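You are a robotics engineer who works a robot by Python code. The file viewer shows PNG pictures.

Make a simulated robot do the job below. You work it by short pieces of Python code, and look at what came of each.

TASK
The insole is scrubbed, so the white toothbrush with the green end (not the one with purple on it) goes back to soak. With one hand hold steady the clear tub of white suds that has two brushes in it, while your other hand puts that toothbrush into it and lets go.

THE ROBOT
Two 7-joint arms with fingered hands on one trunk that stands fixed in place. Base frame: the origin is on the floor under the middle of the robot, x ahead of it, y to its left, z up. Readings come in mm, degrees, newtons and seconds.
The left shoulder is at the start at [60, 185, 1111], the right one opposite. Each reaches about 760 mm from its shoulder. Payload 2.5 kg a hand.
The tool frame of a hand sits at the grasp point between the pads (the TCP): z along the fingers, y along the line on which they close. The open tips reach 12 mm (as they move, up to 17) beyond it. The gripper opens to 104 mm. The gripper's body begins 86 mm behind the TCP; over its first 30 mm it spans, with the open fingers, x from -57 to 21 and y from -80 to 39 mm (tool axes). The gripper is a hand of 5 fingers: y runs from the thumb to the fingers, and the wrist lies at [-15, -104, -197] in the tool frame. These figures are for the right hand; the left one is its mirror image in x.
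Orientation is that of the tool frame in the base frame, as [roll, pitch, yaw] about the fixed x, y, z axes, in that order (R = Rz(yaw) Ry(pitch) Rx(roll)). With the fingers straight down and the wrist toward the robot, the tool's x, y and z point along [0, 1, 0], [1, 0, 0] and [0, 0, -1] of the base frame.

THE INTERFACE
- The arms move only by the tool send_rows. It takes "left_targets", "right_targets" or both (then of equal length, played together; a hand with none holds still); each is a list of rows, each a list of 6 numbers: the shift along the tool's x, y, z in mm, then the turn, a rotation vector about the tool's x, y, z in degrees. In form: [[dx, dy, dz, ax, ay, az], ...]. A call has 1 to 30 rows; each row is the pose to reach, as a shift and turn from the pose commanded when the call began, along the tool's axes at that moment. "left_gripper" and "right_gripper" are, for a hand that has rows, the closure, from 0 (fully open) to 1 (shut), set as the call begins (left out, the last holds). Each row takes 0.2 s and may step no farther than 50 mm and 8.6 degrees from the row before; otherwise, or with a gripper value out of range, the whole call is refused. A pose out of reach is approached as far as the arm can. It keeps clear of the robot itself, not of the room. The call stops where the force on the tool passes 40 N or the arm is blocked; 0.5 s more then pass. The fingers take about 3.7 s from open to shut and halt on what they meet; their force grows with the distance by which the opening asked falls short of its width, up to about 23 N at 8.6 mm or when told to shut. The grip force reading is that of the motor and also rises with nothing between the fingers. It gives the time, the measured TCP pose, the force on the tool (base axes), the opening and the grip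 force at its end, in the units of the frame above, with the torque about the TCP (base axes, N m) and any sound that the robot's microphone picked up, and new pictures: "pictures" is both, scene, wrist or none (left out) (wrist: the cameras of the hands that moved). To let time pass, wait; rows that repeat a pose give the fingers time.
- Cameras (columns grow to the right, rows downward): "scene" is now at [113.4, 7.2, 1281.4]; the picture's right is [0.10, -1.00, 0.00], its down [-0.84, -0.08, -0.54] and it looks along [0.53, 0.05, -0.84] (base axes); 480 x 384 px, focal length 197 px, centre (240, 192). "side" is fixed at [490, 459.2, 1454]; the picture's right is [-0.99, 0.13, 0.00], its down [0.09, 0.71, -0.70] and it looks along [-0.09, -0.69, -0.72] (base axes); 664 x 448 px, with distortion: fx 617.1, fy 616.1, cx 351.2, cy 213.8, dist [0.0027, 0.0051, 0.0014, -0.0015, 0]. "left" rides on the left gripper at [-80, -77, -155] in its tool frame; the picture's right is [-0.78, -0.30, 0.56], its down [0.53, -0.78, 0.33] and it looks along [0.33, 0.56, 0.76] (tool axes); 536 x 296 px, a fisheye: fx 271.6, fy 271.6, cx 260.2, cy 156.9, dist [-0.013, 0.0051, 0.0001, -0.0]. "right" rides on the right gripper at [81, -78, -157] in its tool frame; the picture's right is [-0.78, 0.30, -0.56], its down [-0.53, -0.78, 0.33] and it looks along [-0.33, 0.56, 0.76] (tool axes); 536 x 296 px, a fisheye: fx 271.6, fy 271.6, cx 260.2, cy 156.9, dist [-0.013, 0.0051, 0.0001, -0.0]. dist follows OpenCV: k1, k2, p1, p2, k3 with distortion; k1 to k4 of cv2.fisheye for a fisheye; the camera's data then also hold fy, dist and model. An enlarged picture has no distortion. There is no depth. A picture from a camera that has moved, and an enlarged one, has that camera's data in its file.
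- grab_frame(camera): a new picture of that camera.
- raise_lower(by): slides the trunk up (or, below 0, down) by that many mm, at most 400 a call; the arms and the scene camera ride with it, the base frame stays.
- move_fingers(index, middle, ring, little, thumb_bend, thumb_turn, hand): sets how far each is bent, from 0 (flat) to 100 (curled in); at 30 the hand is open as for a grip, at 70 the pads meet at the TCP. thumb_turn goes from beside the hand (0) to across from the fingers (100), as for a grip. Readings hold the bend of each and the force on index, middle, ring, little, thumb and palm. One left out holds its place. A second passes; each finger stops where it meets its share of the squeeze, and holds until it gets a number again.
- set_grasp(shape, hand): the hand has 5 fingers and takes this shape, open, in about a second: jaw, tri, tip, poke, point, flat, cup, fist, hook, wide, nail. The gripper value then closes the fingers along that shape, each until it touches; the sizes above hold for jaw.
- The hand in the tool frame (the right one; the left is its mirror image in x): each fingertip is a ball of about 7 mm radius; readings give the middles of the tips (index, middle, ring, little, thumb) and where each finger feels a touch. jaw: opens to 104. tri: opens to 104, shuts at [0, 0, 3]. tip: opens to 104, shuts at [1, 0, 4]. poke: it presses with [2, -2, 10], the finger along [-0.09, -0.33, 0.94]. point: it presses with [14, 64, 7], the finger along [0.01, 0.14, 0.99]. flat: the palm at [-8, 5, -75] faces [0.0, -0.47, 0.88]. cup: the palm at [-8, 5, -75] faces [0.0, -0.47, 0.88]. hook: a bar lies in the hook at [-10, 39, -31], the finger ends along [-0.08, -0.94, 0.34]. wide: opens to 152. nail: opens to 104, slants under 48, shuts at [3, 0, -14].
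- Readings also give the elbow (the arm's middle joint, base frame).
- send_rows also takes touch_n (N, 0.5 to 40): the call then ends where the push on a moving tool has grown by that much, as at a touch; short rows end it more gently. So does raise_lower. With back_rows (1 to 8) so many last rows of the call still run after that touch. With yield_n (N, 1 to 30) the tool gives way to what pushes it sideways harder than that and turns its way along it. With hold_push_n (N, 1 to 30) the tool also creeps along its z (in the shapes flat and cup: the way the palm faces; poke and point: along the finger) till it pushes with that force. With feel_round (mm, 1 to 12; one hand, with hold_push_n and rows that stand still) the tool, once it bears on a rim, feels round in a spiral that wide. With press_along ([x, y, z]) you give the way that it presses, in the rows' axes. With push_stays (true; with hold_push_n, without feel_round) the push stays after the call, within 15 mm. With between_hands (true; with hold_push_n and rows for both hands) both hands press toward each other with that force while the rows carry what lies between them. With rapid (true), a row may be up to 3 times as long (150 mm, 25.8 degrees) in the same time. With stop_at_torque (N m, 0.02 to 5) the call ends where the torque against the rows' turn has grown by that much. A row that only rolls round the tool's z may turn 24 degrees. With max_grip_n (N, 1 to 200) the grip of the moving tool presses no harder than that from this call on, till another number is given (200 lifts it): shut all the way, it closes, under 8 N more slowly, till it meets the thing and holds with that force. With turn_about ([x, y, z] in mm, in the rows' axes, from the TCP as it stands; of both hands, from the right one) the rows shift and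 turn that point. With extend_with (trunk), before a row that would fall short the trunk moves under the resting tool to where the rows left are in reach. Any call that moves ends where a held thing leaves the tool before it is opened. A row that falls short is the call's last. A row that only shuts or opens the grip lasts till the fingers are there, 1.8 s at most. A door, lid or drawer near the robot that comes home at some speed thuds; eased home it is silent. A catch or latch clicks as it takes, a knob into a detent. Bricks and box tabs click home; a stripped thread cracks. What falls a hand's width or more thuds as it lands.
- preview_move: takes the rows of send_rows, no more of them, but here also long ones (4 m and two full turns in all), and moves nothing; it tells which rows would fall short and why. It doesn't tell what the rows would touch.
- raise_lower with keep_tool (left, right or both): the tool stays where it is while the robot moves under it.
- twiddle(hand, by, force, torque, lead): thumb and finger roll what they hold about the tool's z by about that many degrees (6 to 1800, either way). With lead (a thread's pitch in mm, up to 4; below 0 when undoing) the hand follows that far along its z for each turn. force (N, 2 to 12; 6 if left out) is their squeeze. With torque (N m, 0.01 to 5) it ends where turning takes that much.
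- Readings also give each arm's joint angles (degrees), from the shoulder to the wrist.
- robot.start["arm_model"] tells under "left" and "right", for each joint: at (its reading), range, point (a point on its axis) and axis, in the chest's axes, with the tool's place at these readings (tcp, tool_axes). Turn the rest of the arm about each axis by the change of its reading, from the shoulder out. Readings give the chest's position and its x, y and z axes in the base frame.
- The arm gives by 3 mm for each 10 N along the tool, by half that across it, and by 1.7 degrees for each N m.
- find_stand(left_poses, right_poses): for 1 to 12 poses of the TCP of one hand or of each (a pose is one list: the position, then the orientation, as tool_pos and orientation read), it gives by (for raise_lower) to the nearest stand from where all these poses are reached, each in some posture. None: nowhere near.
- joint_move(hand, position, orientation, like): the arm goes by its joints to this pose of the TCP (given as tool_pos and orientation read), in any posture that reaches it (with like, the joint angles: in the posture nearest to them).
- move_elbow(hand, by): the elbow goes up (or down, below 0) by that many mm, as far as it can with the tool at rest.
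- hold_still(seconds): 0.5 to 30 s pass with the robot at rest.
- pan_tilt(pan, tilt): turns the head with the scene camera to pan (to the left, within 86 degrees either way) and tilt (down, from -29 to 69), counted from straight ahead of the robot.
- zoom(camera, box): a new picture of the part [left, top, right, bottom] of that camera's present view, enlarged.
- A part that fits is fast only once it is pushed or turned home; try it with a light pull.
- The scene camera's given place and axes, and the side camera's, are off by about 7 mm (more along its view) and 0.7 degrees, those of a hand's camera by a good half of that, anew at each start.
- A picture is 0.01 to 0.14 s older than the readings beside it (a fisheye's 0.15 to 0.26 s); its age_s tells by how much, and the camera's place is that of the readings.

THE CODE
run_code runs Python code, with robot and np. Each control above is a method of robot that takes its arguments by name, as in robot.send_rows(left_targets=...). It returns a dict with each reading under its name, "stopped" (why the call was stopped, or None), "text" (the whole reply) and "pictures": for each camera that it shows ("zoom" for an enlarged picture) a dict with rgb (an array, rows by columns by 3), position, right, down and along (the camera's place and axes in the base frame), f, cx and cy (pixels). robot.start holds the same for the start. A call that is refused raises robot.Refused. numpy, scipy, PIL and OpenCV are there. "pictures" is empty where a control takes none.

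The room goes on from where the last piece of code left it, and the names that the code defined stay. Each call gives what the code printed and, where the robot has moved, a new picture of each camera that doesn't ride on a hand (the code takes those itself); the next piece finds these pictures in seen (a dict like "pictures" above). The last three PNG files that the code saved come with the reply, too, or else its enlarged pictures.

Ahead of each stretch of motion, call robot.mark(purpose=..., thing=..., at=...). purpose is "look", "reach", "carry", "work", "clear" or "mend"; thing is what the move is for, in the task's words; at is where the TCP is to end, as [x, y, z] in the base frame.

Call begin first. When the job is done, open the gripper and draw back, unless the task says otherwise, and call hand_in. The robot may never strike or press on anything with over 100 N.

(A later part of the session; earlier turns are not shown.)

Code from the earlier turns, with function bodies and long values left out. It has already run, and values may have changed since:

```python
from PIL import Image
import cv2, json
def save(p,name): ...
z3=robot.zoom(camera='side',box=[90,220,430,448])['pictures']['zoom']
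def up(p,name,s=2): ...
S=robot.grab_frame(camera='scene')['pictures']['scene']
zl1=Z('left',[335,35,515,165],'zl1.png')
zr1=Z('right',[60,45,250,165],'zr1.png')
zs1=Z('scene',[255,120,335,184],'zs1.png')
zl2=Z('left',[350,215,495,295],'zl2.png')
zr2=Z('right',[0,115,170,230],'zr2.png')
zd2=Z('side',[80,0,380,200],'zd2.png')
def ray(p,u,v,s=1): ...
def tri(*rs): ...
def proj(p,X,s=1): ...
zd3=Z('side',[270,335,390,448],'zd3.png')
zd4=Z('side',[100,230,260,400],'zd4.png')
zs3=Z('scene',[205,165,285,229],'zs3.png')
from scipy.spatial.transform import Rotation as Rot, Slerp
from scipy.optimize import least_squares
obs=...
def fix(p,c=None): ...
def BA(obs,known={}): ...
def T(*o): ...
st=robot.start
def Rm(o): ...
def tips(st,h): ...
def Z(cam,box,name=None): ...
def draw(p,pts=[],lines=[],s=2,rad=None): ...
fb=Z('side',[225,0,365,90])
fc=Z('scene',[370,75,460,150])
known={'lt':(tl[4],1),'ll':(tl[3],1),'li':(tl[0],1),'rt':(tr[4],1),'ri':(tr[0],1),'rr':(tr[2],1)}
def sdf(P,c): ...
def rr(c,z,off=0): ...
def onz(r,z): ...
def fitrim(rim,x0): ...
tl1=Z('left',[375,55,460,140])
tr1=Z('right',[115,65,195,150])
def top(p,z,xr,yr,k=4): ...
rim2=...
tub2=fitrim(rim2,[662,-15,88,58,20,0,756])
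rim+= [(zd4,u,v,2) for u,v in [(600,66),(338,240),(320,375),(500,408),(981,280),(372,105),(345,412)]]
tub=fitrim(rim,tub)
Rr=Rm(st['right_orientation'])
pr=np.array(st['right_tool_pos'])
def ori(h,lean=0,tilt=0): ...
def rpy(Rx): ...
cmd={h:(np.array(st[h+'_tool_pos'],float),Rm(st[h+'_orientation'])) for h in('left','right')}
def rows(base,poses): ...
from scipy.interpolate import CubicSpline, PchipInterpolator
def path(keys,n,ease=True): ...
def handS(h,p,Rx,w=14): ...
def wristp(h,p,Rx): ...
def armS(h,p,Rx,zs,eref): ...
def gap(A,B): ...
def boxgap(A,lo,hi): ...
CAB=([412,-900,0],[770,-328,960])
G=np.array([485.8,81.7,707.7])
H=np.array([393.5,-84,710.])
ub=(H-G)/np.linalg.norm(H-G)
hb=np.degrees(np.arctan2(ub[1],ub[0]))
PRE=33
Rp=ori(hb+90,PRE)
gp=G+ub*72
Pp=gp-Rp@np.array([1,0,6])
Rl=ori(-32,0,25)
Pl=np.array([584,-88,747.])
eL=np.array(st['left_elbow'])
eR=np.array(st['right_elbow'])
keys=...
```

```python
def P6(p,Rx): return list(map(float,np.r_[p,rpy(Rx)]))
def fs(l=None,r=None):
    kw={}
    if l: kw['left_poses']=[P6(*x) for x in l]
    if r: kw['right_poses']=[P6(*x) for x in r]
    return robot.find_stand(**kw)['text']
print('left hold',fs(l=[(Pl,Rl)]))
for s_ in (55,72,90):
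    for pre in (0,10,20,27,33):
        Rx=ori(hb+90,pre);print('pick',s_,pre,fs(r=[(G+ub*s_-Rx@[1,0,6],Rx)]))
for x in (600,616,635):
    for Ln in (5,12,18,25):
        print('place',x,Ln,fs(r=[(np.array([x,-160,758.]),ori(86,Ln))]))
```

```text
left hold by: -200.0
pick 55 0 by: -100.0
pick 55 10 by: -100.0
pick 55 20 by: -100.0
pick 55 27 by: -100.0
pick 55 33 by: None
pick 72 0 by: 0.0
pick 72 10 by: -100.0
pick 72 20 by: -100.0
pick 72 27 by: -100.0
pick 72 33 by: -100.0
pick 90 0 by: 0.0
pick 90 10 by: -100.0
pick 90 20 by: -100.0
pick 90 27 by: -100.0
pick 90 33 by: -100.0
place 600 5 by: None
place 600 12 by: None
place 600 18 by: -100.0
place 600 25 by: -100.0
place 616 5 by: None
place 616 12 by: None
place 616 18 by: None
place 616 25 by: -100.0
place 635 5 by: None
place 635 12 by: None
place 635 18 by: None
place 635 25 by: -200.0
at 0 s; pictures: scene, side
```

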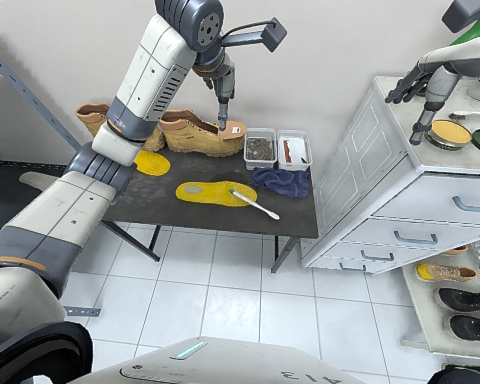

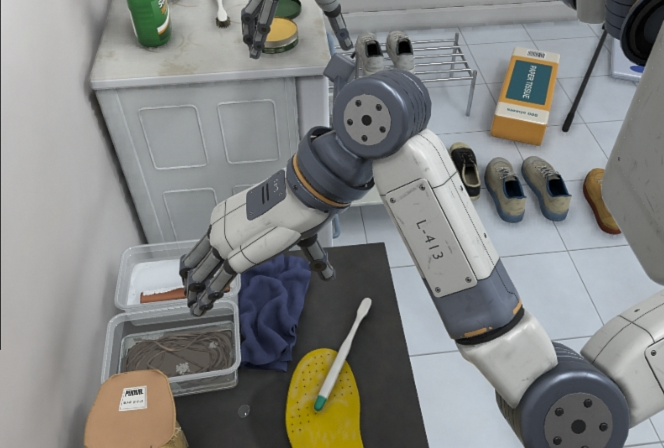

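```python
PRE=34;SG=70
Rp=ori(hb+90,PRE);gp=G+ub*SG;Pp=gp-Rp@np.array([1,0,6]);print(Pp,fs(r=[(Pp,Rp)]))
Rl=ori(-36,0,30)
DZ=125
kr=[cmd['right'],(np.array([458,-150,935.]),ori(-12,13)),(np.array([454,-45,893.]),ori(-23,27)),(Pp+[0,0,DZ+45],Rp)]
kl=[cmd['left'],(np.array([540,100,1090.]),Rl)]
pr_=path(kr,14);pl_=path(kl,10);pl_+= [pl_[-1]]*4
for (p,Rx),(pl,Rq) in zip(pr_,pl_):
    a,d,e=armS('right',p,Rx,1110,eR);b,dl,el=armS('left',pl,Rq,1110,eL)
    A=np.r_[handS('right',p,Rx,80),a];B=np.r_[handS('left',pl,Rq,104),b]
    print(p.round(),round(d),round(dl),gap(A,B),boxgap(A,*CAB),el.round())
print(robot.preview_move(right_targets=rows(cmd['right'],pr_),left_targets=rows(cmd['left'],pl_))['text'])
print(robot.preview_move(left_targets=rows(cmd['left'],[kl[-1],(Pl+[0,0,DZ+80],Rl),(Pl+[0,0,DZ],Rl)]))['text'])
up_=np.array([0,0,DZ])
kk=kr[1:]+[(Pp+up_,Rp),(Pp+up_+[0,0,50],Rp),(np.array([500,-100,810.])+up_,ori(30,28)),(np.array([590,-158,810.])+up_,ori(83,22)),(np.array([614,-160,756.])+up_,ori(83,17))]
print(robot.preview_move(right_targets=rows(cmd['right'],kk),left_targets=rows(cmd['left'],[kl[-1]]*len(kk)))['text'])
```

```text
[452.9678628   22.75866593 714.08218603] by: None
[ 463. -250. 1021.] 327 374 (119, 21, 21) 90 [ 301.  254. 1007.]
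[ 462. -238. 1007.] 318 367 (104, 21, 21) 87 [ 298.  257. 1003.]
[ 462. -223.  991.] 311 360 (91, 21, 21) 85 [295. 260. 998.]
[ 461. -204.  974.] 306 353 (83, 21, 21) 90 [292. 262. 993.]
[ 460. -183.  957.] 305 348 (82, 21, 21) 104 [288. 263. 987.]
[ 458. -160.  941.] 311 346 (86, 21, 21) 124 [286. 262. 982.]
[ 457. -135.  927.] 325 346 (94, 21, 21) 132 [284. 261. 979.]
[ 456. -108.  914.] 348 347 (76, 21, 13) 122 [284. 259. 977.]
[455. -80. 903.] 375 350 (56, 21, 13) 126 [284. 257. 976.]
[454. -54. 895.] 404 352 (50, 21, 13) 143 [284. 256. 975.]
[454. -30. 890.] 431 352 (51, 20, 21) 167 [284. 256. 975.]
[453.  -9. 887.] 456 352 (39, 20, 14) 193 [284. 256. 975.]
[453.   9. 885.] 477 352 (32, 20, 27) 219 [284. 256. 975.]
[453.  23. 884.] 493 352 (22, 20, 27) 243 [284. 256. 975.]
every row is in reach
left fingertips at the last pose, as now bent (base frame): [[578.0, 66.0, 1117.0], [589.0, 79.0, 1117.0], [599.0, 93.0, 1121.0], [597.0, 112.0, 1136.0], [500.0, 130.0, 1059.0]]
right fingertips at the last pose, as now bent (base frame): [[506.0, -1.0, 878.0], [500.0, -15.0, 887.0], [494.0, -25.0, 899.0], [491.0, -26.0, 924.0], [402.0, 52.0, 882.0]]
every row is in reach
left fingertips at the last pose, as now bent (base frame): [[623.0, -122.0, 899.0], [634.0, -109.0, 898.0], [644.0, -94.0, 902.0], [642.0, -75.0, 917.0], [545.0, -57.0, 841.0]]
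right hand would fall short: row 7, 8 (row 7: joint 7 at its end (1 is at the shoulder); short by 57.0 mm and 29.0 degrees; another posture of the arm reaches the last pose; with extend_with the robot looks for a place from which the rows are in reach)
left fingertips at the last pose, as now bent (base frame): [[578.0, 66.0, 1117.0], [589.0, 79.0, 1117.0], [599.0, 93.0, 1121.0], [597.0, 112.0, 1136.0], [500.0, 130.0, 1059.0]]
right fingertips at the last pose, as now bent (base frame): [[617.0, -101.0, 876.0], [634.0, -102.0, 880.0], [649.0, -103.0, 889.0], [657.0, -107.0, 911.0], [608.0, -217.0, 879.0]]
at 0 s; pictures: scene, side
```

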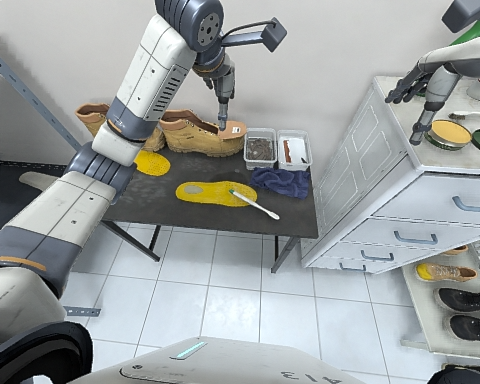

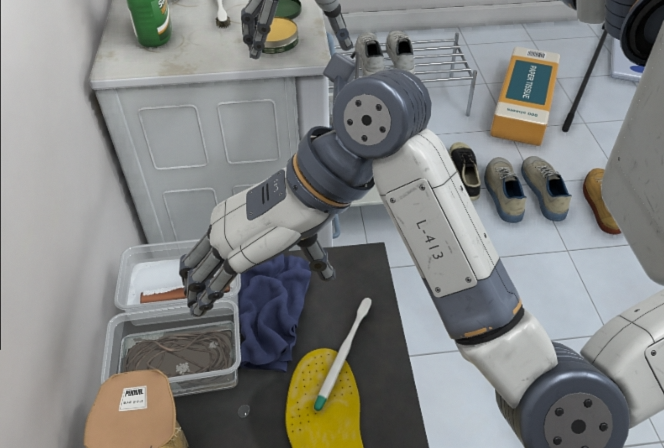

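```python
AM=st['arm_model']
def FK(h,q,zs=1110.2):
    m=AM[h];Rt=np.eye(3);t=np.zeros(3);pts=[]
    for i in range(7):
        p=np.array(m['point'][i]);a=np.array(m['axis'][i]);a=a/np.linalg.norm(a)
        pts.append(Rt@p+t)
        Ri=Rot.from_rotvec(a*np.radians(q[i]-m['at'][i])).as_matrix()
        t=t+Rt@(p-Ri@p);Rt=Rt@Ri
    o=np.array([0,-0.7,zs])
    return Rt@np.array(m['tcp'])+t+o,Rt@np.array(m['tool_axes']).T,np.array(pts)+o
def IK(h,p,Rx,q0,zs=1110.2,w=0.02):
    rg=np.array(AM[h]['range']);q0=np.clip(np.array(q0,float),rg[:,0]+1,rg[:,1]-1)
    def f(q):
        a,b,_=FK(h,q,zs);return np.r_[a-p,Rot.from_matrix(b.T@Rx).as_rotvec(degrees=True)*4,(q-q0)*w]
    s=least_squares(f,q0,bounds=(rg[:,0],rg[:,1]));return s.x,np.linalg.norm(s.fun[:6])
def armQ(h,q,zs,w=104):
    p,Rx,J=FK(h,q,zs);sh,e,wr=J[1],J[3],J[5]
    return np.r_[handS(h,p,Rx,w),[np.r_[e+(wr-e)*t,45-8*t] for t in np.linspace(0,1,8)],[np.r_[sh+(e-sh)*t,48] for t in np.linspace(.3,1,6)]]
q0=np.array(st['right_joint angles']);qL0=np.array(st['left_joint angles'])
for name,qs in (('now',q0),('flip',q0*[1,1,1,1,1,-1,1]+[0,0,0,0,180,0,180])):
    q=qs.copy();print(name)
    for k0,k1 in zip([cmd['right']]+kk[:-1],kk):
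        for p,Rx in path([k0,k1],4): q,e=IK('right',p,Rx,q)
        print(p.round(),q.round(),round(e,1),FK('right',q)[2][3].round())
q=qL0.copy()
for k0,k1 in ((kl[0],kl[1]),(kl[1],(Pl+up_,Rl))):
    for p,Rx in path([k0,k1],5): q,e=IK('left',p,Rx,q)
    print(p.round(),q.round(),round(e,1),FK('left',q)[2][3].round())
```

```text
now
[ 458. -150.  935.] [  72.   36.  -64.  116. -139.  113. -113.] 0.0 [ 279. -332. 1047.]
[454. -45. 893.] [  89.    4.  -96.   86. -123.  115.  -90.] 0.0 [ 331. -187. 1104.]
[453.  23. 884.] [  89.  -20. -102.   52. -118.  115.  -96.] 0.0 [ 308.  -77. 1100.]
[453.  23. 839.] [  83.  -21. -106.   48. -120.  110.  -95.] 0.0 [ 302.  -70. 1075.]
[453.  23. 889.] [  90.  -19. -103.   52. -117.  115.  -96.] 0.0 [ 308.  -77. 1104.]
[ 500. -100.  935.] [ 102.   36. -103.  113. -129.   75. -134.] 0.0 [ 286. -327. 1156.]
[ 590. -158.  935.] [ 123.   37. -147.   97. -119.    2. -172.] 81.6 [ 256. -340. 1216.]
[ 614. -160.  881.] [  99.   22. -147.   38. -164.  -55. -117.] 39.5 [ 314. -278. 1131.]
flip
[ 458. -150.  935.] [  72.   36.  -64.  116.   41. -113.   67.] 0.0 [ 279. -332. 1047.]
[454. -45. 893.] [  89.    4.  -96.   86.   57. -115.   90.] 0.0 [ 331. -187. 1104.]
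[453.  23. 884.] [  89.  -20. -102.   52.   62. -115.   84.] 0.0 [ 308.  -77. 1100.]
[453.  23. 839.] [  83.  -21. -106.   48.   60. -110.   85.] 0.0 [ 302.  -70. 1075.]
[453.  23. 889.] [  90.  -19. -103.   52.   63. -115.   84.] 0.0 [ 308.  -77. 1104.]
[ 500. -100.  935.] [ 102.   36. -103.  113.   51.  -75.   46.] 0.0 [ 286. -327. 1156.]
[ 590. -158.  935.] [ 88.  41. -83.  67. 110. -59. -70.] 0.0 [ 276. -349. 1104.]
[ 614. -160.  881.] [ 83.  30. -81.  45. 114. -63. -82.] 0.0 [ 302. -304. 1082.]
[ 540.  100. 1090.] [ 57.  29. -16. 106.  57. -80.   3.] 0.0 [271. 310. 996.]
[584. -88. 872.] [ 39.   3. -38.  82.  22. -45.   5.] 0.0 [244. 188. 911.]
at 0 s; pictures: none, as the robot has not moved
```

```python
PRE=32;SG=73
Rp=ori(hb+90,PRE);gp=G+ub*SG;Pp=gp-Rp@np.array([1,0,6])
def sim(qa,qb,zs,qL,brush=False):
    pa=FK('right',qa,zs)[0];pb=FK('right',qb,zs)[0];B=armQ('left',qL,zs)
    for t in np.linspace(0,1,11):
        q=qa+(qb-qa)*t;p,Rx,J=FK('right',q,zs);A=armQ('right',q,zs,20)
        u=(pb-pa);s=np.clip((p-pa)@u/(u@u+1e-9),0,1);dev=np.linalg.norm(p-pa-s*u)
        ex=((p+Rx@Rp.T@(H-Pp)).round(),(p+Rx@Rp.T@(G-Pp)).round()) if brush else ''
        print(round(t,1),p.round(),'dev',round(dev),'gap',gap(A,B),'cab',boxgap(A,*CAB),'xmax',round((A[:,0]+A[:,3]).max()),*ex)
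qf=q0*[1,1,1,1,1,-1,1]+[0,0,0,0,180,0,180]
qb,e=IK('right',np.array([458,-170,900.]),ori(-5,8),qf);print(qb.round(),e);sim(q0,qb,1110,qL0)
zs=1110-DZ
qL1,_=IK('left',*kl[1],[57,29,-16,106,57,-80,3])
qa,e=IK('right',np.array([455,-30,800.]),Rp,[89,0,-100,80,-120,112,-95],zs);print(qa.round(),e)
qb,e=IK('right',np.array([540,-140,830.]),ori(75,22),[88,41,-83,67,-70,59,110],zs);print(qb.round(),e)
sim(qa,qb,zs,qL1,True)
```

```text
[ 62.  47. -60. 121.  40. -99.  60.] 0.008303058523123108
0.0 [ 465. -259. 1031.] dev 0 gap (132, 21, 21) cab 89 xmax 507
0.1 [ 465. -144. 1053.] dev 107 gap (132, 21, 21) cab 152 xmax 508
0.2 [ 448.  -59. 1112.] dev 211 gap (29, 13, 21) cab 175 xmax 495
0.3 [ 438.  -22. 1190.] dev 286 gap (2, 11, 21) cab 165 xmax 486
0.4 [ 456.  -32. 1255.] dev 319 gap (11, 6, 21) cab 156 xmax 492
0.5 [ 501.  -70. 1278.] dev 313 gap (49, 8, 21) cab 148 xmax 519
0.6 [ 553. -114. 1246.] dev 274 gap (65, 17, 21) cab 141 xmax 568
0.7 [ 586. -145. 1168.] dev 215 gap (76, 17, 21) cab 135 xmax 602
0.8 [ 581. -161. 1066.] dev 155 gap (93, 17, 21) cab 130 xmax 601
0.9 [ 535. -165.  970.] dev 86 gap (76, 21, 21) cab 126 xmax 559
1.0 [ 458. -170.  900.] dev 0 gap (70, 21, 21) cab 107 xmax 501
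[  99.   -5. -104.   72. -109.  115.  -91.] 0.003937392465649339
[ 92.  50. -86.  92. -83.  54. 137.] 0.012325440997973388
0.0 [455. -30. 800.] dev 0 gap (20, 20, 16) cab 166 xmax 506 [ 397. -134.  796.] [489.  32. 793.]
0.1 [474. -25. 785.] dev 24 gap (-22, 21, 13) cab 142 xmax 532 [ 392. -101.  743.] [524.  22. 802.]
0.2 [494. -24. 779.] dev 43 gap (18, 21, 1) cab 119 xmax 566 [403. -55. 708.] [552.  -2. 813.]
0.3 [515. -28. 779.] dev 56 gap (37, 21, 0) cab 99 xmax 584 [432.  -7. 696.] [570. -38. 823.]
0.4 [533. -40. 784.] dev 62 gap (79, 20, 2) cab 83 xmax 582 [477.  29. 705.] [573. -80. 826.]
0.5 [546. -58. 791.] dev 61 gap (102, 20, 2) cab 73 xmax 565 [531.  42. 729.] [ 563. -120.  823.]
0.6 [554. -80. 796.] dev 53 gap (129, 20, 2) cab 67 xmax 575 [585.  28. 759.] [ 542. -148.  813.]
0.7 [ 555. -102.  802.] dev 42 gap (160, 20, 2) cab 59 xmax 576 [630. -10. 786.] [ 515. -161.  804.]
0.8 [ 551. -120.  807.] dev 29 gap (167, 9, 0) cab 51 xmax 569 [657. -65. 804.] [ 491. -157.  802.]
0.9 [ 545. -132.  816.] dev 16 gap (173, 9, 0) cab 43 xmax 572 [ 664. -123.  809.] [ 475. -141.  811.]
1.0 [ 540. -140.  830.] dev 0 gap (188, 7, 0) cab 35 xmax 580 [ 653. -170.  805.] [ 472. -122.  836.]
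at 0 s; pictures: none, as the robot has not moved
```

```python
kl=[cmd['left'],(np.array([530,175,1075.]),Rl)]
qL1,_=IK('left',*kl[1],[57,29,-16,106,57,-80,3]);print(qL1.round(),FK('left',qL1,zs)[2][3].round())
qa,e=IK('right',np.array([470,-95,860.]),ori(10,28),[95,20,-100,100,-120,100,-120],zs);print(qa.round(),e)
for like in ([88,41,-83,67,-70,59,110],[88,41,-83,67,110,-59,-70]):
    qb,e=IK('right',np.array([560,-135,850.]),ori(76,22),like,zs);print(qb.round(),e)
    sim(qa,qb,zs,qL1,True)
kr=[cmd['right'],(np.array([458,-150,935.]),ori(-12,8)),(np.array([454,-45,893.]),ori(-23,22)),(Pp+[0,0,DZ+40],Rp)]
pr_=path(kr,14);pl_=path(kl,10);pl_+= [pl_[-1]]*4
q=q0.copy();ql=qL0.copy()
for a,b in zip(pr_,pl_):
    q,e=IK('right',*a,q);ql,e2=IK('left',*b,ql);A=armQ('right',q,1110,80)
    print(a[0].round(),q.round(),round(e,1),gap(A,armQ('left',ql,1110)),boxgap(A,*CAB))
print(robot.preview_move(right_targets=rows(cmd['right'],pr_+[(Pp+up_-[0,0,6],Rp)]),left_targets=rows(cmd['left'],pl_+[pl_[-1]]))['text'])
```

```text
[ 49.  37.  -5. 105.  67. -80.  -7.] [238. 345. 859.]
[ 104.   27.  -93.  111. -122.  100. -120.] 0.002405134119077996
[ 94.  46. -85.  84. -79.  57. 133.] 0.009157709536967068
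0.0 [470. -95. 860.] dev 0 gap (124, 21, 21) cab 94 xmax 510 [ 491. -212.  848.] [458. -25. 858.]
0.1 [477. -77. 849.] dev 22 gap (118, 21, 21) cab 92 xmax 519 [ 459. -181.  795.] [489. -11. 873.]
0.2 [490. -61. 847.] dev 41 gap (126, 21, 2) cab 90 xmax 531 [ 439. -127.  762.] [523. -17. 892.]
0.3 [508. -54. 851.] dev 53 gap (162, 21, 2) cab 90 xmax 538 [441. -63. 754.] [553. -43. 905.]
0.4 [528. -57. 858.] dev 58 gap (197, 14, 0) cab 86 xmax 549 [466.  -8. 769.] [572. -82. 907.]
0.5 [547. -70. 862.] dev 55 gap (204, 14, 0) cab 82 xmax 559 [512.  25. 799.] [ 576. -125.  897.]
0.6 [560. -89. 862.] dev 44 gap (222, 12, 0) cab 75 xmax 578 [569.  26. 832.] [ 563. -158.  877.]
0.7 [ 567. -109.  858.] dev 28 gap (217, 12, 0) cab 66 xmax 586 [624.  -5. 856.] [ 539. -174.  854.]
0.8 [ 567. -125.  852.] dev 12 gap (213, 6, 0) cab 59 xmax 584 [664. -57. 863.] [ 512. -169.  839.]
0.9 [ 563. -134.  848.] dev 4 gap (223, 6, 0) cab 50 xmax 584 [ 681. -116.  851.] [ 494. -147.  838.]
1.0 [ 560. -135.  850.] dev 0 gap (238, 7, 0) cab 41 xmax 599 [ 673. -163.  825.] [ 491. -118.  856.]
[ 94.  46. -85.  84. 101. -57. -47.] 0.009141376003434152
0.0 [470. -95. 860.] dev 0 gap (124, 21, 21) cab 94 xmax 510 [ 491. -212.  848.] [458. -25. 858.]
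0.1 [416. -32. 825.] dev 90 gap (100, 21, 21) cab 92 xmax 472 [ 420. -135.  765.] [411.  33. 853.]
0.2 [367.  39. 846.] dev 170 gap (101, 21, 21) cab 90 xmax 442 [331. -30. 756.] [384.  87. 896.]
0.3 [352.  98. 917.] dev 233 gap (124, 14, 21) cab 90 xmax 460 [272.  78. 830.] [396. 118. 968.]
0.4 [ 388.  124. 1007.] dev 276 gap (51, 13, 21) cab 86 xmax 515 [283. 156. 961.] [ 451.  113. 1038.]
0.5 [ 468.  105. 1078.] dev 296 gap (62, 1, 3) cab 82 xmax 557 [ 372.  174. 1095.] [ 530.   70. 1074.]
0.6 [ 563.   47. 1100.] dev 294 gap (95, 5, 2) cab 75 xmax 577 [ 512.  124. 1175.] [ 601.    3. 1059.]
0.7 [ 637.  -29. 1064.] dev 251 gap (143, 5, 0) cab 69 xmax 650 [ 651.   29. 1167.] [ 637.  -64. 1002.]
0.8 [662. -95. 986.] dev 175 gap (189, 5, 0) cab 59 xmax 674 [ 737.  -74. 1076.] [ 625. -109.  928.]
0.9 [ 632. -131.  903.] dev 90 gap (220, 7, 0) cab 50 xmax 643 [ 744. -144.  943.] [ 569. -125.  871.]
1.0 [ 560. -135.  850.] dev 0 gap (238, 7, 0) cab 41 xmax 599 [ 673. -163.  825.] [ 491. -118.  856.]
[ 463. -250. 1021.] [  73.   61.  -44.  113. -114.   96. -139.] 0.0 (124, 21, 21) 90
[ 462. -238. 1007.] [  72.   59.  -46.  115. -117.   96. -135.] 0.0 (118, 21, 21) 86
[ 462. -223.  991.] [  71.   57.  -49.  117. -121.   98. -130.] 0.0 (114, 21, 21) 83
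[ 461. -204.  974.] [  70.   53.  -52.  119. -126.  101. -125.] 0.0 (114, 21, 21) 88
[ 460. -183.  957.] [  70.   48.  -56.  119. -131.  104. -119.] 0.0 (118, 21, 21) 101
[ 458. -160.  941.] [  70.   42.  -60.  119. -136.  108. -114.] 0.0 (124, 21, 21) 120
[ 457. -135.  927.] [  70.   35.  -64.  116. -140.  113. -109.] 0.0 (128, 21, 21) 105
[ 456. -108.  914.] [  76.   28.  -74.  110. -138.  115. -101.] 0.0 (131, 21, 21) 102
[455. -80. 904.] [  82.   20.  -84.  103. -133.  115.  -94.] 0.0 (108, 21, 13) 117
[454. -54. 896.] [  86.   11.  -90.   94. -128.  115.  -89.] 0.0 (83, 21, 13) 141
[453. -31. 889.] [  88.    3.  -94.   85. -124.  115.  -88.] 0.0 (59, 21, 13) 170
[453. -10. 885.] [  88.   -4.  -97.   75. -121.  115.  -89.] 0.0 (44, 21, 13) 197
[452.   7. 881.] [  88.  -11.  -99.   66. -120.  115.  -91.] 0.0 (39, 21, 13) 223
[451.  20. 879.] [  88.  -17. -101.   57. -119.  115.  -93.] 0.0 (39, 20, 14) 244
every row is in reach
left fingertips at the last pose, as now bent (base frame): [[568.0, 141.0, 1102.0], [579.0, 154.0, 1102.0], [588.0, 168.0, 1106.0], [587.0, 187.0, 1121.0], [489.0, 205.0, 1044.0]]
right fingertips at the last pose, as now bent (base frame): [[505.0, -4.0, 827.0], [498.0, -17.0, 835.0], [492.0, -28.0, 848.0], [489.0, -30.0, 872.0], [400.0, 49.0, 831.0]]
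at 0 s; pictures: scene, side
```

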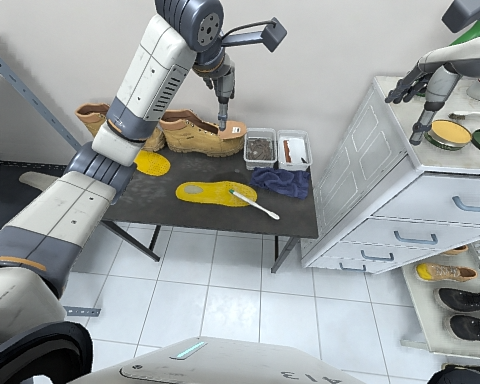

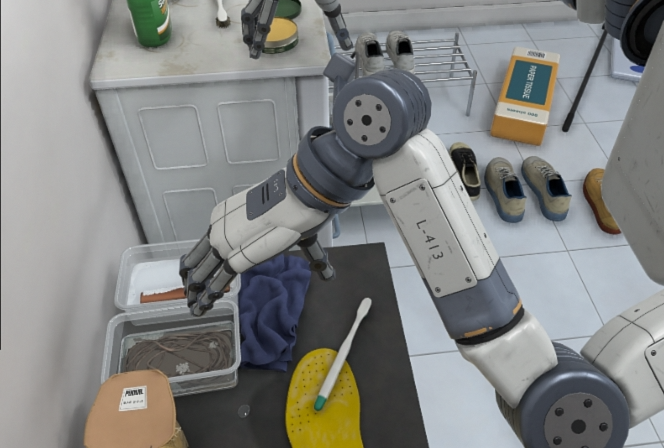

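```python
Z('scene',[420,80,480,150],'c.png')
def show(r,hs=('left','right')):
    print('stopped',r['stopped'],'t',r['time_s'],'chest',r.get('chest position'))
    for h in hs:
        print(h,{k[len(h)+1:]:v for k,v in r.items() if k.startswith(h+'_')})
    print([l for l in r['text'].split('\n') if not l.startswith(('left_','right_','chest','time_s','head pan','trunk tr'))])
def go(right=None,left=None,**kw):
    global last
    if right: kw['right_targets']=rows(cmd['right'],right)
    if left: kw['left_targets']=rows(cmd['left'],left)
    r=robot.send_rows(**kw);last=r
    for h,ps in (('right',right),('left',left)):
        if ps: cmd[h]=ps[-1] if not r['stopped'] else meas(r,h)
    return r
def meas(r,h): return np.array(r[h+'_tool_pos'],float),Rm(r[h+'_orientation'])
robot.mark(purpose='reach',thing='the white toothbrush with the green end',at=[float(x) for x in Pp])
r=robot.set_grasp(shape='tip',hand='right')
r=robot.set_grasp(shape='tri',hand='left');show(r)
r=go(right=pr_,left=pl_,right_gripper=0.67,left_gripper=0.6);show(r)
```

```text
stopped None t 1.8 chest [0.3, -0.7, 1110.2]
left {'tool_pos': [524.5, 80.7, 985.5], 'orientation': [-179.8, 0.1, 90.0], 'wrist_force': [0.2, -0.1, 0.2], 'torque': [0.02, 0.01, 0.0], 'width': 102.1, 'grip_force': 0.1, 'shape': 'tri', 'bend': [31.0, 30.0, 92.0, 92.0, 30.0, 97.0], 'finger forces': [0.0, 0.0, 0.1, 0.0, 0.0, 0.0], 'fingertips': [[-8.1, 58.3, 2.8], [9.0, 59.0, 4.3], [25.5, -8.4, -49.5], [35.6, -9.6, -55.2], [0.1, -58.6, 1.4]], 'joint angles': [64.0, 16.9, -37.3, 97.9, 30.6, -108.7, 40.4], 'elbow': [305.3, 251.8, 1010.0]}
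right {'tool_pos': [463.8, -258.9, 1032.1], 'orientation': [180.0, 0.0, 90.0], 'wrist_force': [-0.5, -0.4, 0.8], 'torque': [0.03, 0.0, -0.01], 'width': 103.7, 'grip_force': 0.0, 'shape': 'tip', 'bend': [30.0, 93.0, 95.0, 96.0, 30.0, 97.0], 'finger forces': [0.0, 0.0, 0.1, 0.0, 0.1, 0.0], 'fingertips': [[0.2, 58.0, 1.6], [-9.7, -4.0, -47.5], [-24.7, -6.9, -55.3], [-37.1, -7.8, -61.7], [0.4, -60.0, 1.2]], 'joint angles': [73.6, 62.1, -42.8, 110.7, -111.7, 95.2, -142.2], 'elbow': [199.8, -418.2, 1085.0]}
[]
stopped None t 5.2 chest [-0.5, -0.7, 1109.6]
left {'tool_pos': [529.9, 174.4, 1078.0], 'orientation': [149.6, -0.2, 54.2], 'wrist_force': [-0.5, -0.2, -0.7], 'torque': [-0.01, 0.0, 0.0], 'width': 41.7, 'grip_force': 0.1, 'shape': 'tri', 'bend': [54.0, 54.0, 95.0, 96.0, 54.0, 100.0], 'finger forces': [0.0, 0.0, 0.0, 0.1, 0.0, 0.1], 'fingertips': [[-8.2, 28.2, 4.0], [8.4, 28.3, 3.5], [25.2, -6.7, -55.4], [37.4, -8.6, -61.9], [0.4, -29.1, 2.8]], 'joint angles': [49.4, 38.4, -6.3, 105.4, 67.5, -78.2, -6.0], 'elbow': [234.2, 351.6, 984.8]}
right {'tool_pos': [452.6, 19.7, 878.2], 'orientation': [-180.0, 31.8, 61.0], 'wrist_force': [0.9, -0.7, -1.2], 'torque': [0.0, 0.05, 0.0], 'width': 33.6, 'grip_force': 0.1, 'shape': 'tip', 'bend': [56.0, 93.0, 95.0, 96.0, 57.0, 100.0], 'finger forces': [0.1, 0.0, 0.0, 0.1, 0.0, 0.0], 'fingertips': [[-0.5, 24.1, 4.1], [-9.2, -3.4, -46.9], [-24.7, -6.9, -55.3], [-36.3, -7.9, -62.6], [0.1, -24.6, 3.1]], 'joint angles': [87.4, -16.3, -100.2, 57.3, -120.1, 115.3, -93.3], 'elbow': [314.9, -89.1, 1095.1]}
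["left joints allow a turn about the tool's z of: [150.0, -170.0]", "right joints allow a turn about the tool's z of: [10.0, -80.0]"]
at 5 s; pictures: scene, side, c.png
```

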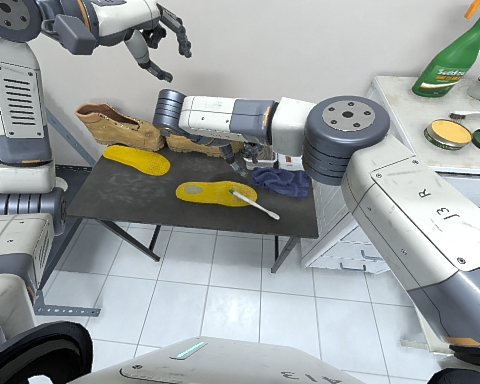

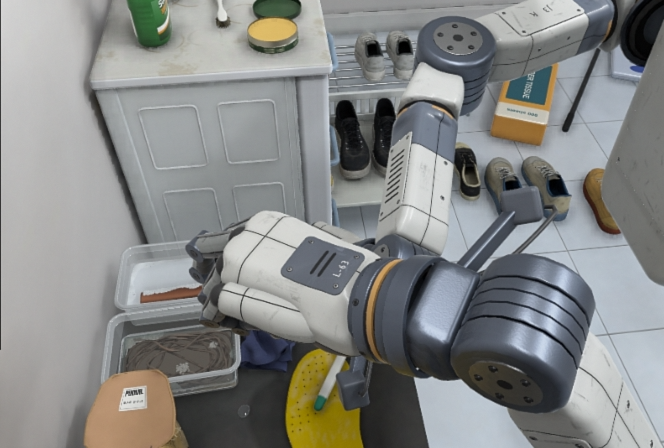

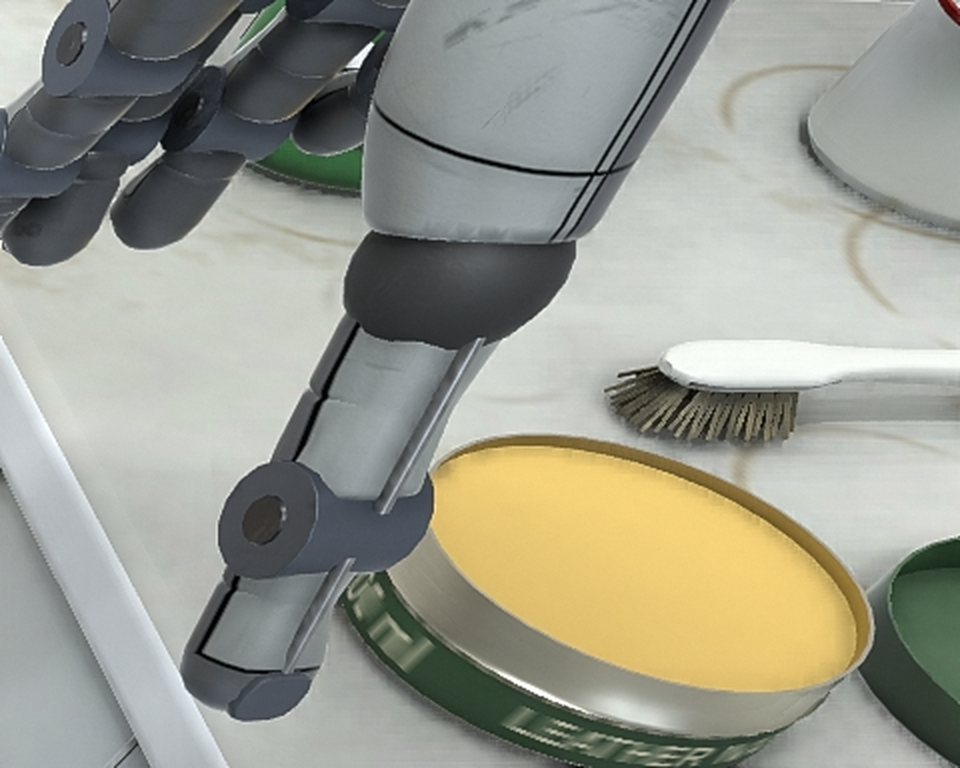

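```python
def GF(cam):
    p=robot.grab_frame(camera=cam)['pictures'][cam];p['cam']=cam;return p
def ZA(cam,P,half):
    p=GF(cam);u=proj(fix(p),P)[0];Hh,W=p['rgb'].shape[:2]
    return Z(cam,[int(max(0,u[0]-half)),int(max(0,u[1]-half)),int(min(W,u[0]+half)),int(min(Hh,u[1]+half))])
holes={n:T(*obs[n])[0] for n in 'ABCDE'}
r1=last;w1=ZA('right',[470,30,705],60)
im1=draw(w1,list(holes.values())+list(tips(r1,'right')[[0,4]]),[[G,H]])
r=robot.raise_lower(by=-DZ);last=r;show(r)
for h in cmd: cmd[h]=(cmd[h][0]-up_,cmd[h][1])
r2=r;w2=ZA('right',[462,25,720],85)
Image.fromarray(im1).save('a.png')
Image.fromarray(draw(w2,list(holes.values())+list(tips(r2,'right')[[0,4]])+[gp],[[G,H]])).save('b.png')
```

```text
stopped None t 7.2 chest [0.1, -0.2, 986.7]
left {'tool_pos': [529.1, 175.3, 951.2], 'orientation': [149.6, -0.2, 54.2], 'wrist_force': [-0.7, -0.3, -0.8], 'torque': [0.03, -0.05, -0.01], 'width': 41.7, 'grip_force': 0.1, 'shape': 'tri', 'bend': [54.0, 54.0, 95.0, 96.0, 54.0, 100.0], 'finger forces': [0.0, 0.0, 0.1, 0.0, 0.1, 0.0], 'fingertips': [[-8.2, 28.2, 4.0], [8.4, 28.3, 3.5], [25.2, -6.7, -55.4], [37.4, -8.6, -61.9], [0.4, -29.1, 2.8]], 'joint angles': [49.5, 38.5, -6.4, 105.3, 67.6, -78.1, -6.0], 'elbow': [237.2, 347.3, 862.9]}
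right {'tool_pos': [451.7, 20.6, 754.7], 'orientation': [-179.9, 31.9, 60.9], 'wrist_force': [0.6, 0.5, 0.3], 'torque': [0.0, -0.03, 0.05], 'width': 33.6, 'grip_force': 0.0, 'shape': 'tip', 'bend': [56.0, 93.0, 95.0, 96.0, 57.0, 100.0], 'finger forces': [0.1, 0.1, 0.1, 0.0, 0.1, 0.1], 'fingertips': [[-0.5, 24.1, 4.1], [-9.2, -3.4, -46.9], [-24.7, -6.9, -55.3], [-36.3, -7.9, -62.6], [0.1, -24.6, 3.1]], 'joint angles': [87.4, -16.2, -100.1, 57.2, -120.1, 115.3, -93.4], 'elbow': [311.8, -90.9, 971.0]}
[]
at 7 s; pictures: scene, side, a.png, b.png
```

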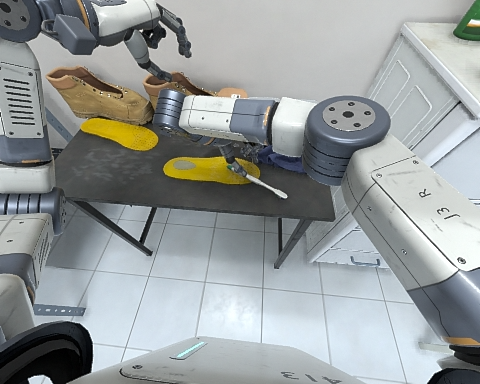

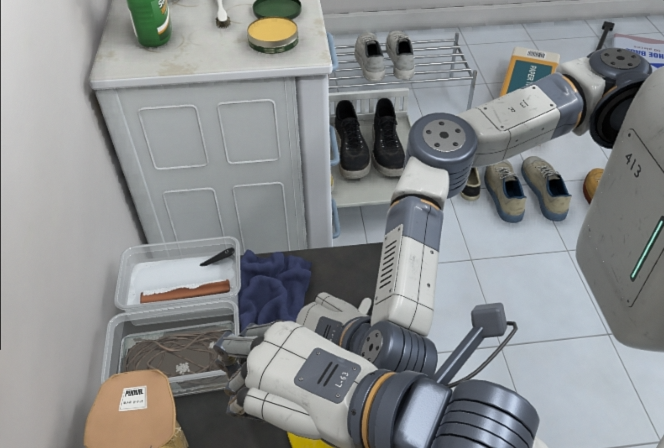

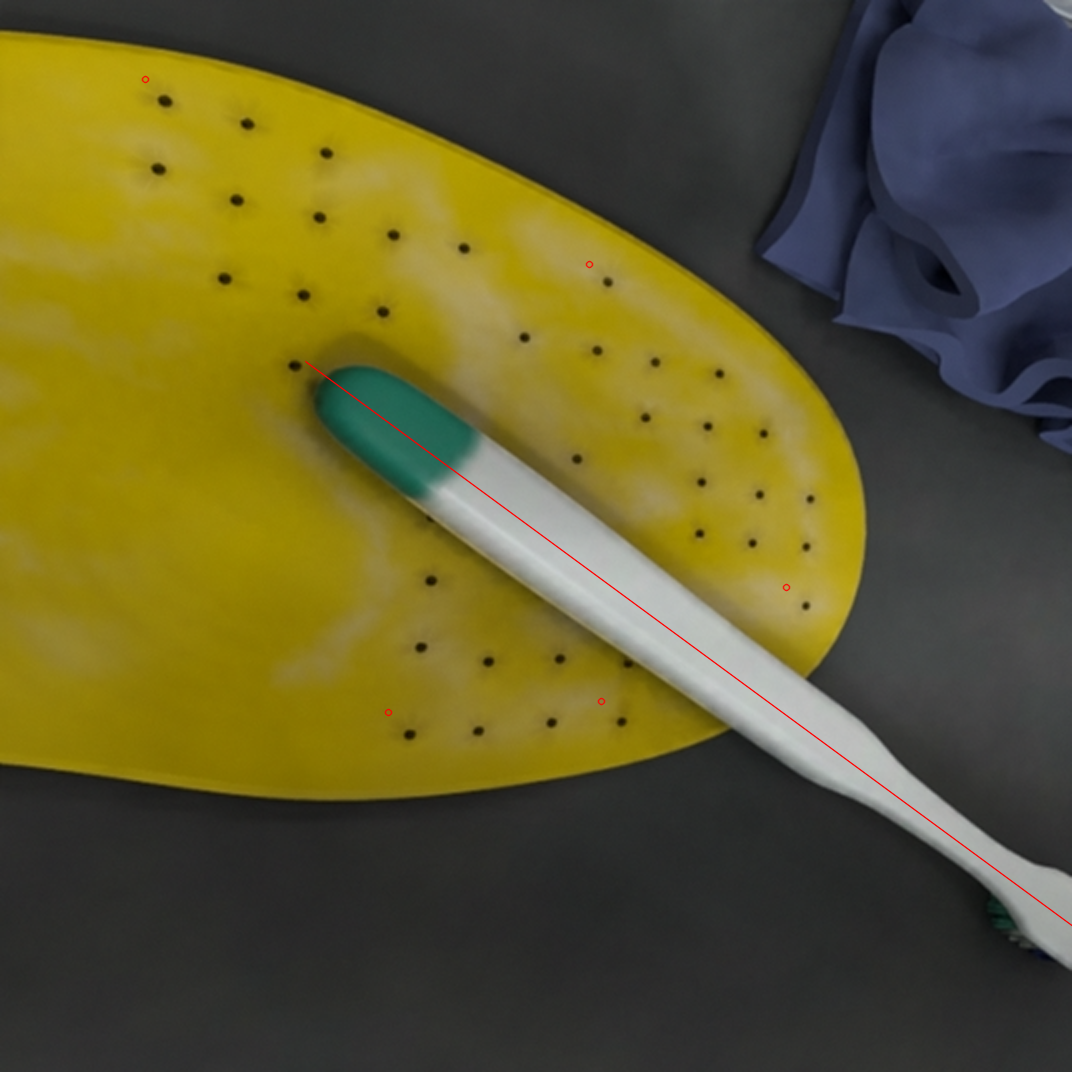

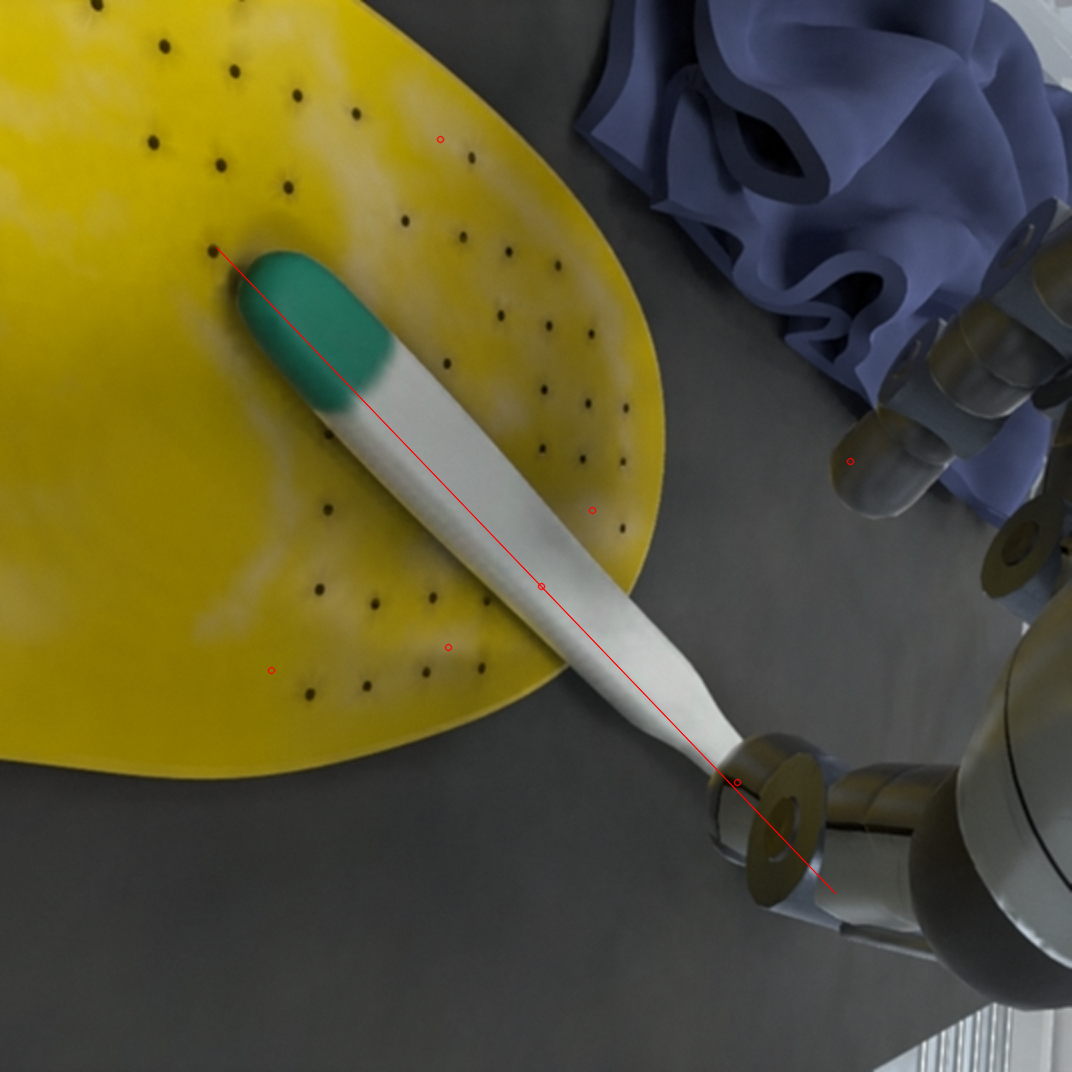

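```python
for n,a,b in [('A',(806,606),(622,528)),('B',(608,282),(472,158)),('C',(165,101),None),('D',(409,734),(310,694)),('E',(621,721),(481,668)),('cloth',(763,257),(585,130))]:
    obs[n].append((w1,*a,2))
    if b: obs[n].append((w2,*b,2))
t2=tips(r2,'right')
obs['ri2']=[(w2,878,468,2)];known['ri2']=(t2[0],1)
BA(obs,known)
G=T((zl2,76,416,2),(zr2,209,291,2),(zs3,291,302,2),(zd3,562,595,2),(w1,323,383,2))[0];H=T((zl2,821,522,2),(zr2,495,717,2),(zs3,890,645,2),(z3,544,154,1))[0];print(G,H)
ub=(H-G)/np.linalg.norm(H-G);hb=np.degrees(np.arctan2(ub[1],ub[0]));gp=G+ub*SG;print(hb,gp)
tub=fitrim(rim,tub);tub2=fitrim(rim2,tub2)
holes={n:T(*obs[n])[0] for n in 'ABCDE'}
s2=ZA('scene',[452,10,725],40)
Image.fromarray(draw(s2,list(holes.values())+list(t2[[0,4]])+[gp],[[G,H]])).save('a.png')
Image.fromarray(draw(w2,list(holes.values())+list(t2[[0,4]])+[gp],[[G,H]])).save('b.png')
d5=Z('side',[105,225,255,325]);Image.fromarray(draw(d5,lines=[rr(tub[:6],tub[6])])).save('c.png')
```

```text
scene [-0.48  1.87 20.33  0.6  -0.25  0.34]
side [-3.07 -3.9   1.74  0.03  0.13 -0.47]
left [-1.000e-02  1.030e+00 -1.195e+01 -4.000e-01  2.000e-02 -3.100e-01]
right [-4.25  1.42 -5.8  -0.4  -0.22 -0.1 ]
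A (array([4.608e+02, 4.000e-01, 7.053e+02]), [0.2, 0.3, 0.2, 0.7, 0.5, 0.1])
B (array([508.5,  44.8, 705.5]), [0.1, 0.1, 0.2, 0.4, 0.4, 0.3])
C (array([516.5, 104.9, 706.2]), [0.2, 0.1, 0.7, 0.5])
D (array([436.6,  61.7, 705.5]), [0.1, 0.3, 0.1, 0.3, 0.5, 0.3])
E (array([439.5,  30.6, 705.4]), [0.1, 0.2, 0.1, 0.5, 0.5, 0.1])
drop (array([577.9,  67.2, 700.8]), [0.4, 0.4, 0.1, 0.0])
cloth (array([520.3,  19.1, 704.4]), [0.3, 0.1, 0.3, 0.5, 0.6, 0.2])
tc (array([ 349.2, -200.3,  697.2]), [1.2, 1.6, 2.1])
ring (array([ 597.7, -170.2,  745.3]), [0.1, 0.3, 0.2])
btip (array([ 639.9, -165.5,  725.9]), [0.2, 0.1, 0.1])
foam (array([656.1,   5.3, 719.9]), [0.3, 0.4, 0.4, 0.0])
foam2 (array([617.3, -25.2, 720.1]), [0.1, 0.4, 0.3])
cabfar (array([ 759.8, -327.7,  957.6]), [0.5, 1.7, 2.0])
tfar (array([ 747.4, -199.5,  702.5]), [0.2, 0.2, 0.1])
cloth2 (array([ 470.8, -163.5,  709.4]), [0.6, 0.7, 0.1])
lt (array([465. ,  81.4, 984.6]), [0.2, 0.2])
ll (array([ 581.9,  124. , 1004.5]), [0.1, 0.1])
rt (array([ 404.6, -259.5, 1029.5]), [0.0, 0.0])
ri (array([ 522.9, -252.5, 1028.4]), [0.0, 0.0])
[484.   83.2 710.8] [392.5 -81.6 713.4]
-119.03984247228131 [448.56787845  19.38345758 711.80681438]
[ 6.61826e+02 -1.30792e+02  8.74870e+01  5.85780e+01  2.04310e+01
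  6.00000e-03  7.57458e+02] [-0.1 -0.8 -0.7  1.7 -0.4  0.7 -0.1  1.4 -0.1 -0.9 -2.  -0.2 -0.2  1.4
  1.8 -1.4  2.1 -0.3  0.1 -0.9  0.3 -0.3  0.5  2.3  0.3  2.  -0.6 -1.
 -1.5  0.9 -0.8  0.2 -0.1]
[ 6.64010e+02 -1.05790e+01  8.74680e+01  5.80410e+01  1.96340e+01
  5.10000e-02  7.56946e+02] [-0.4  0.4 -0.4  0.1 -1.9  0.  -0.8  0.2 -0.4 -0.5  0.1  1.7 -0.1 -0.4
  0.1  0.9 -1.8 -0.3  1.5  0.   0.1  0.9  1. ]
at 7 s; pictures: a.png, b.png, c.png
```

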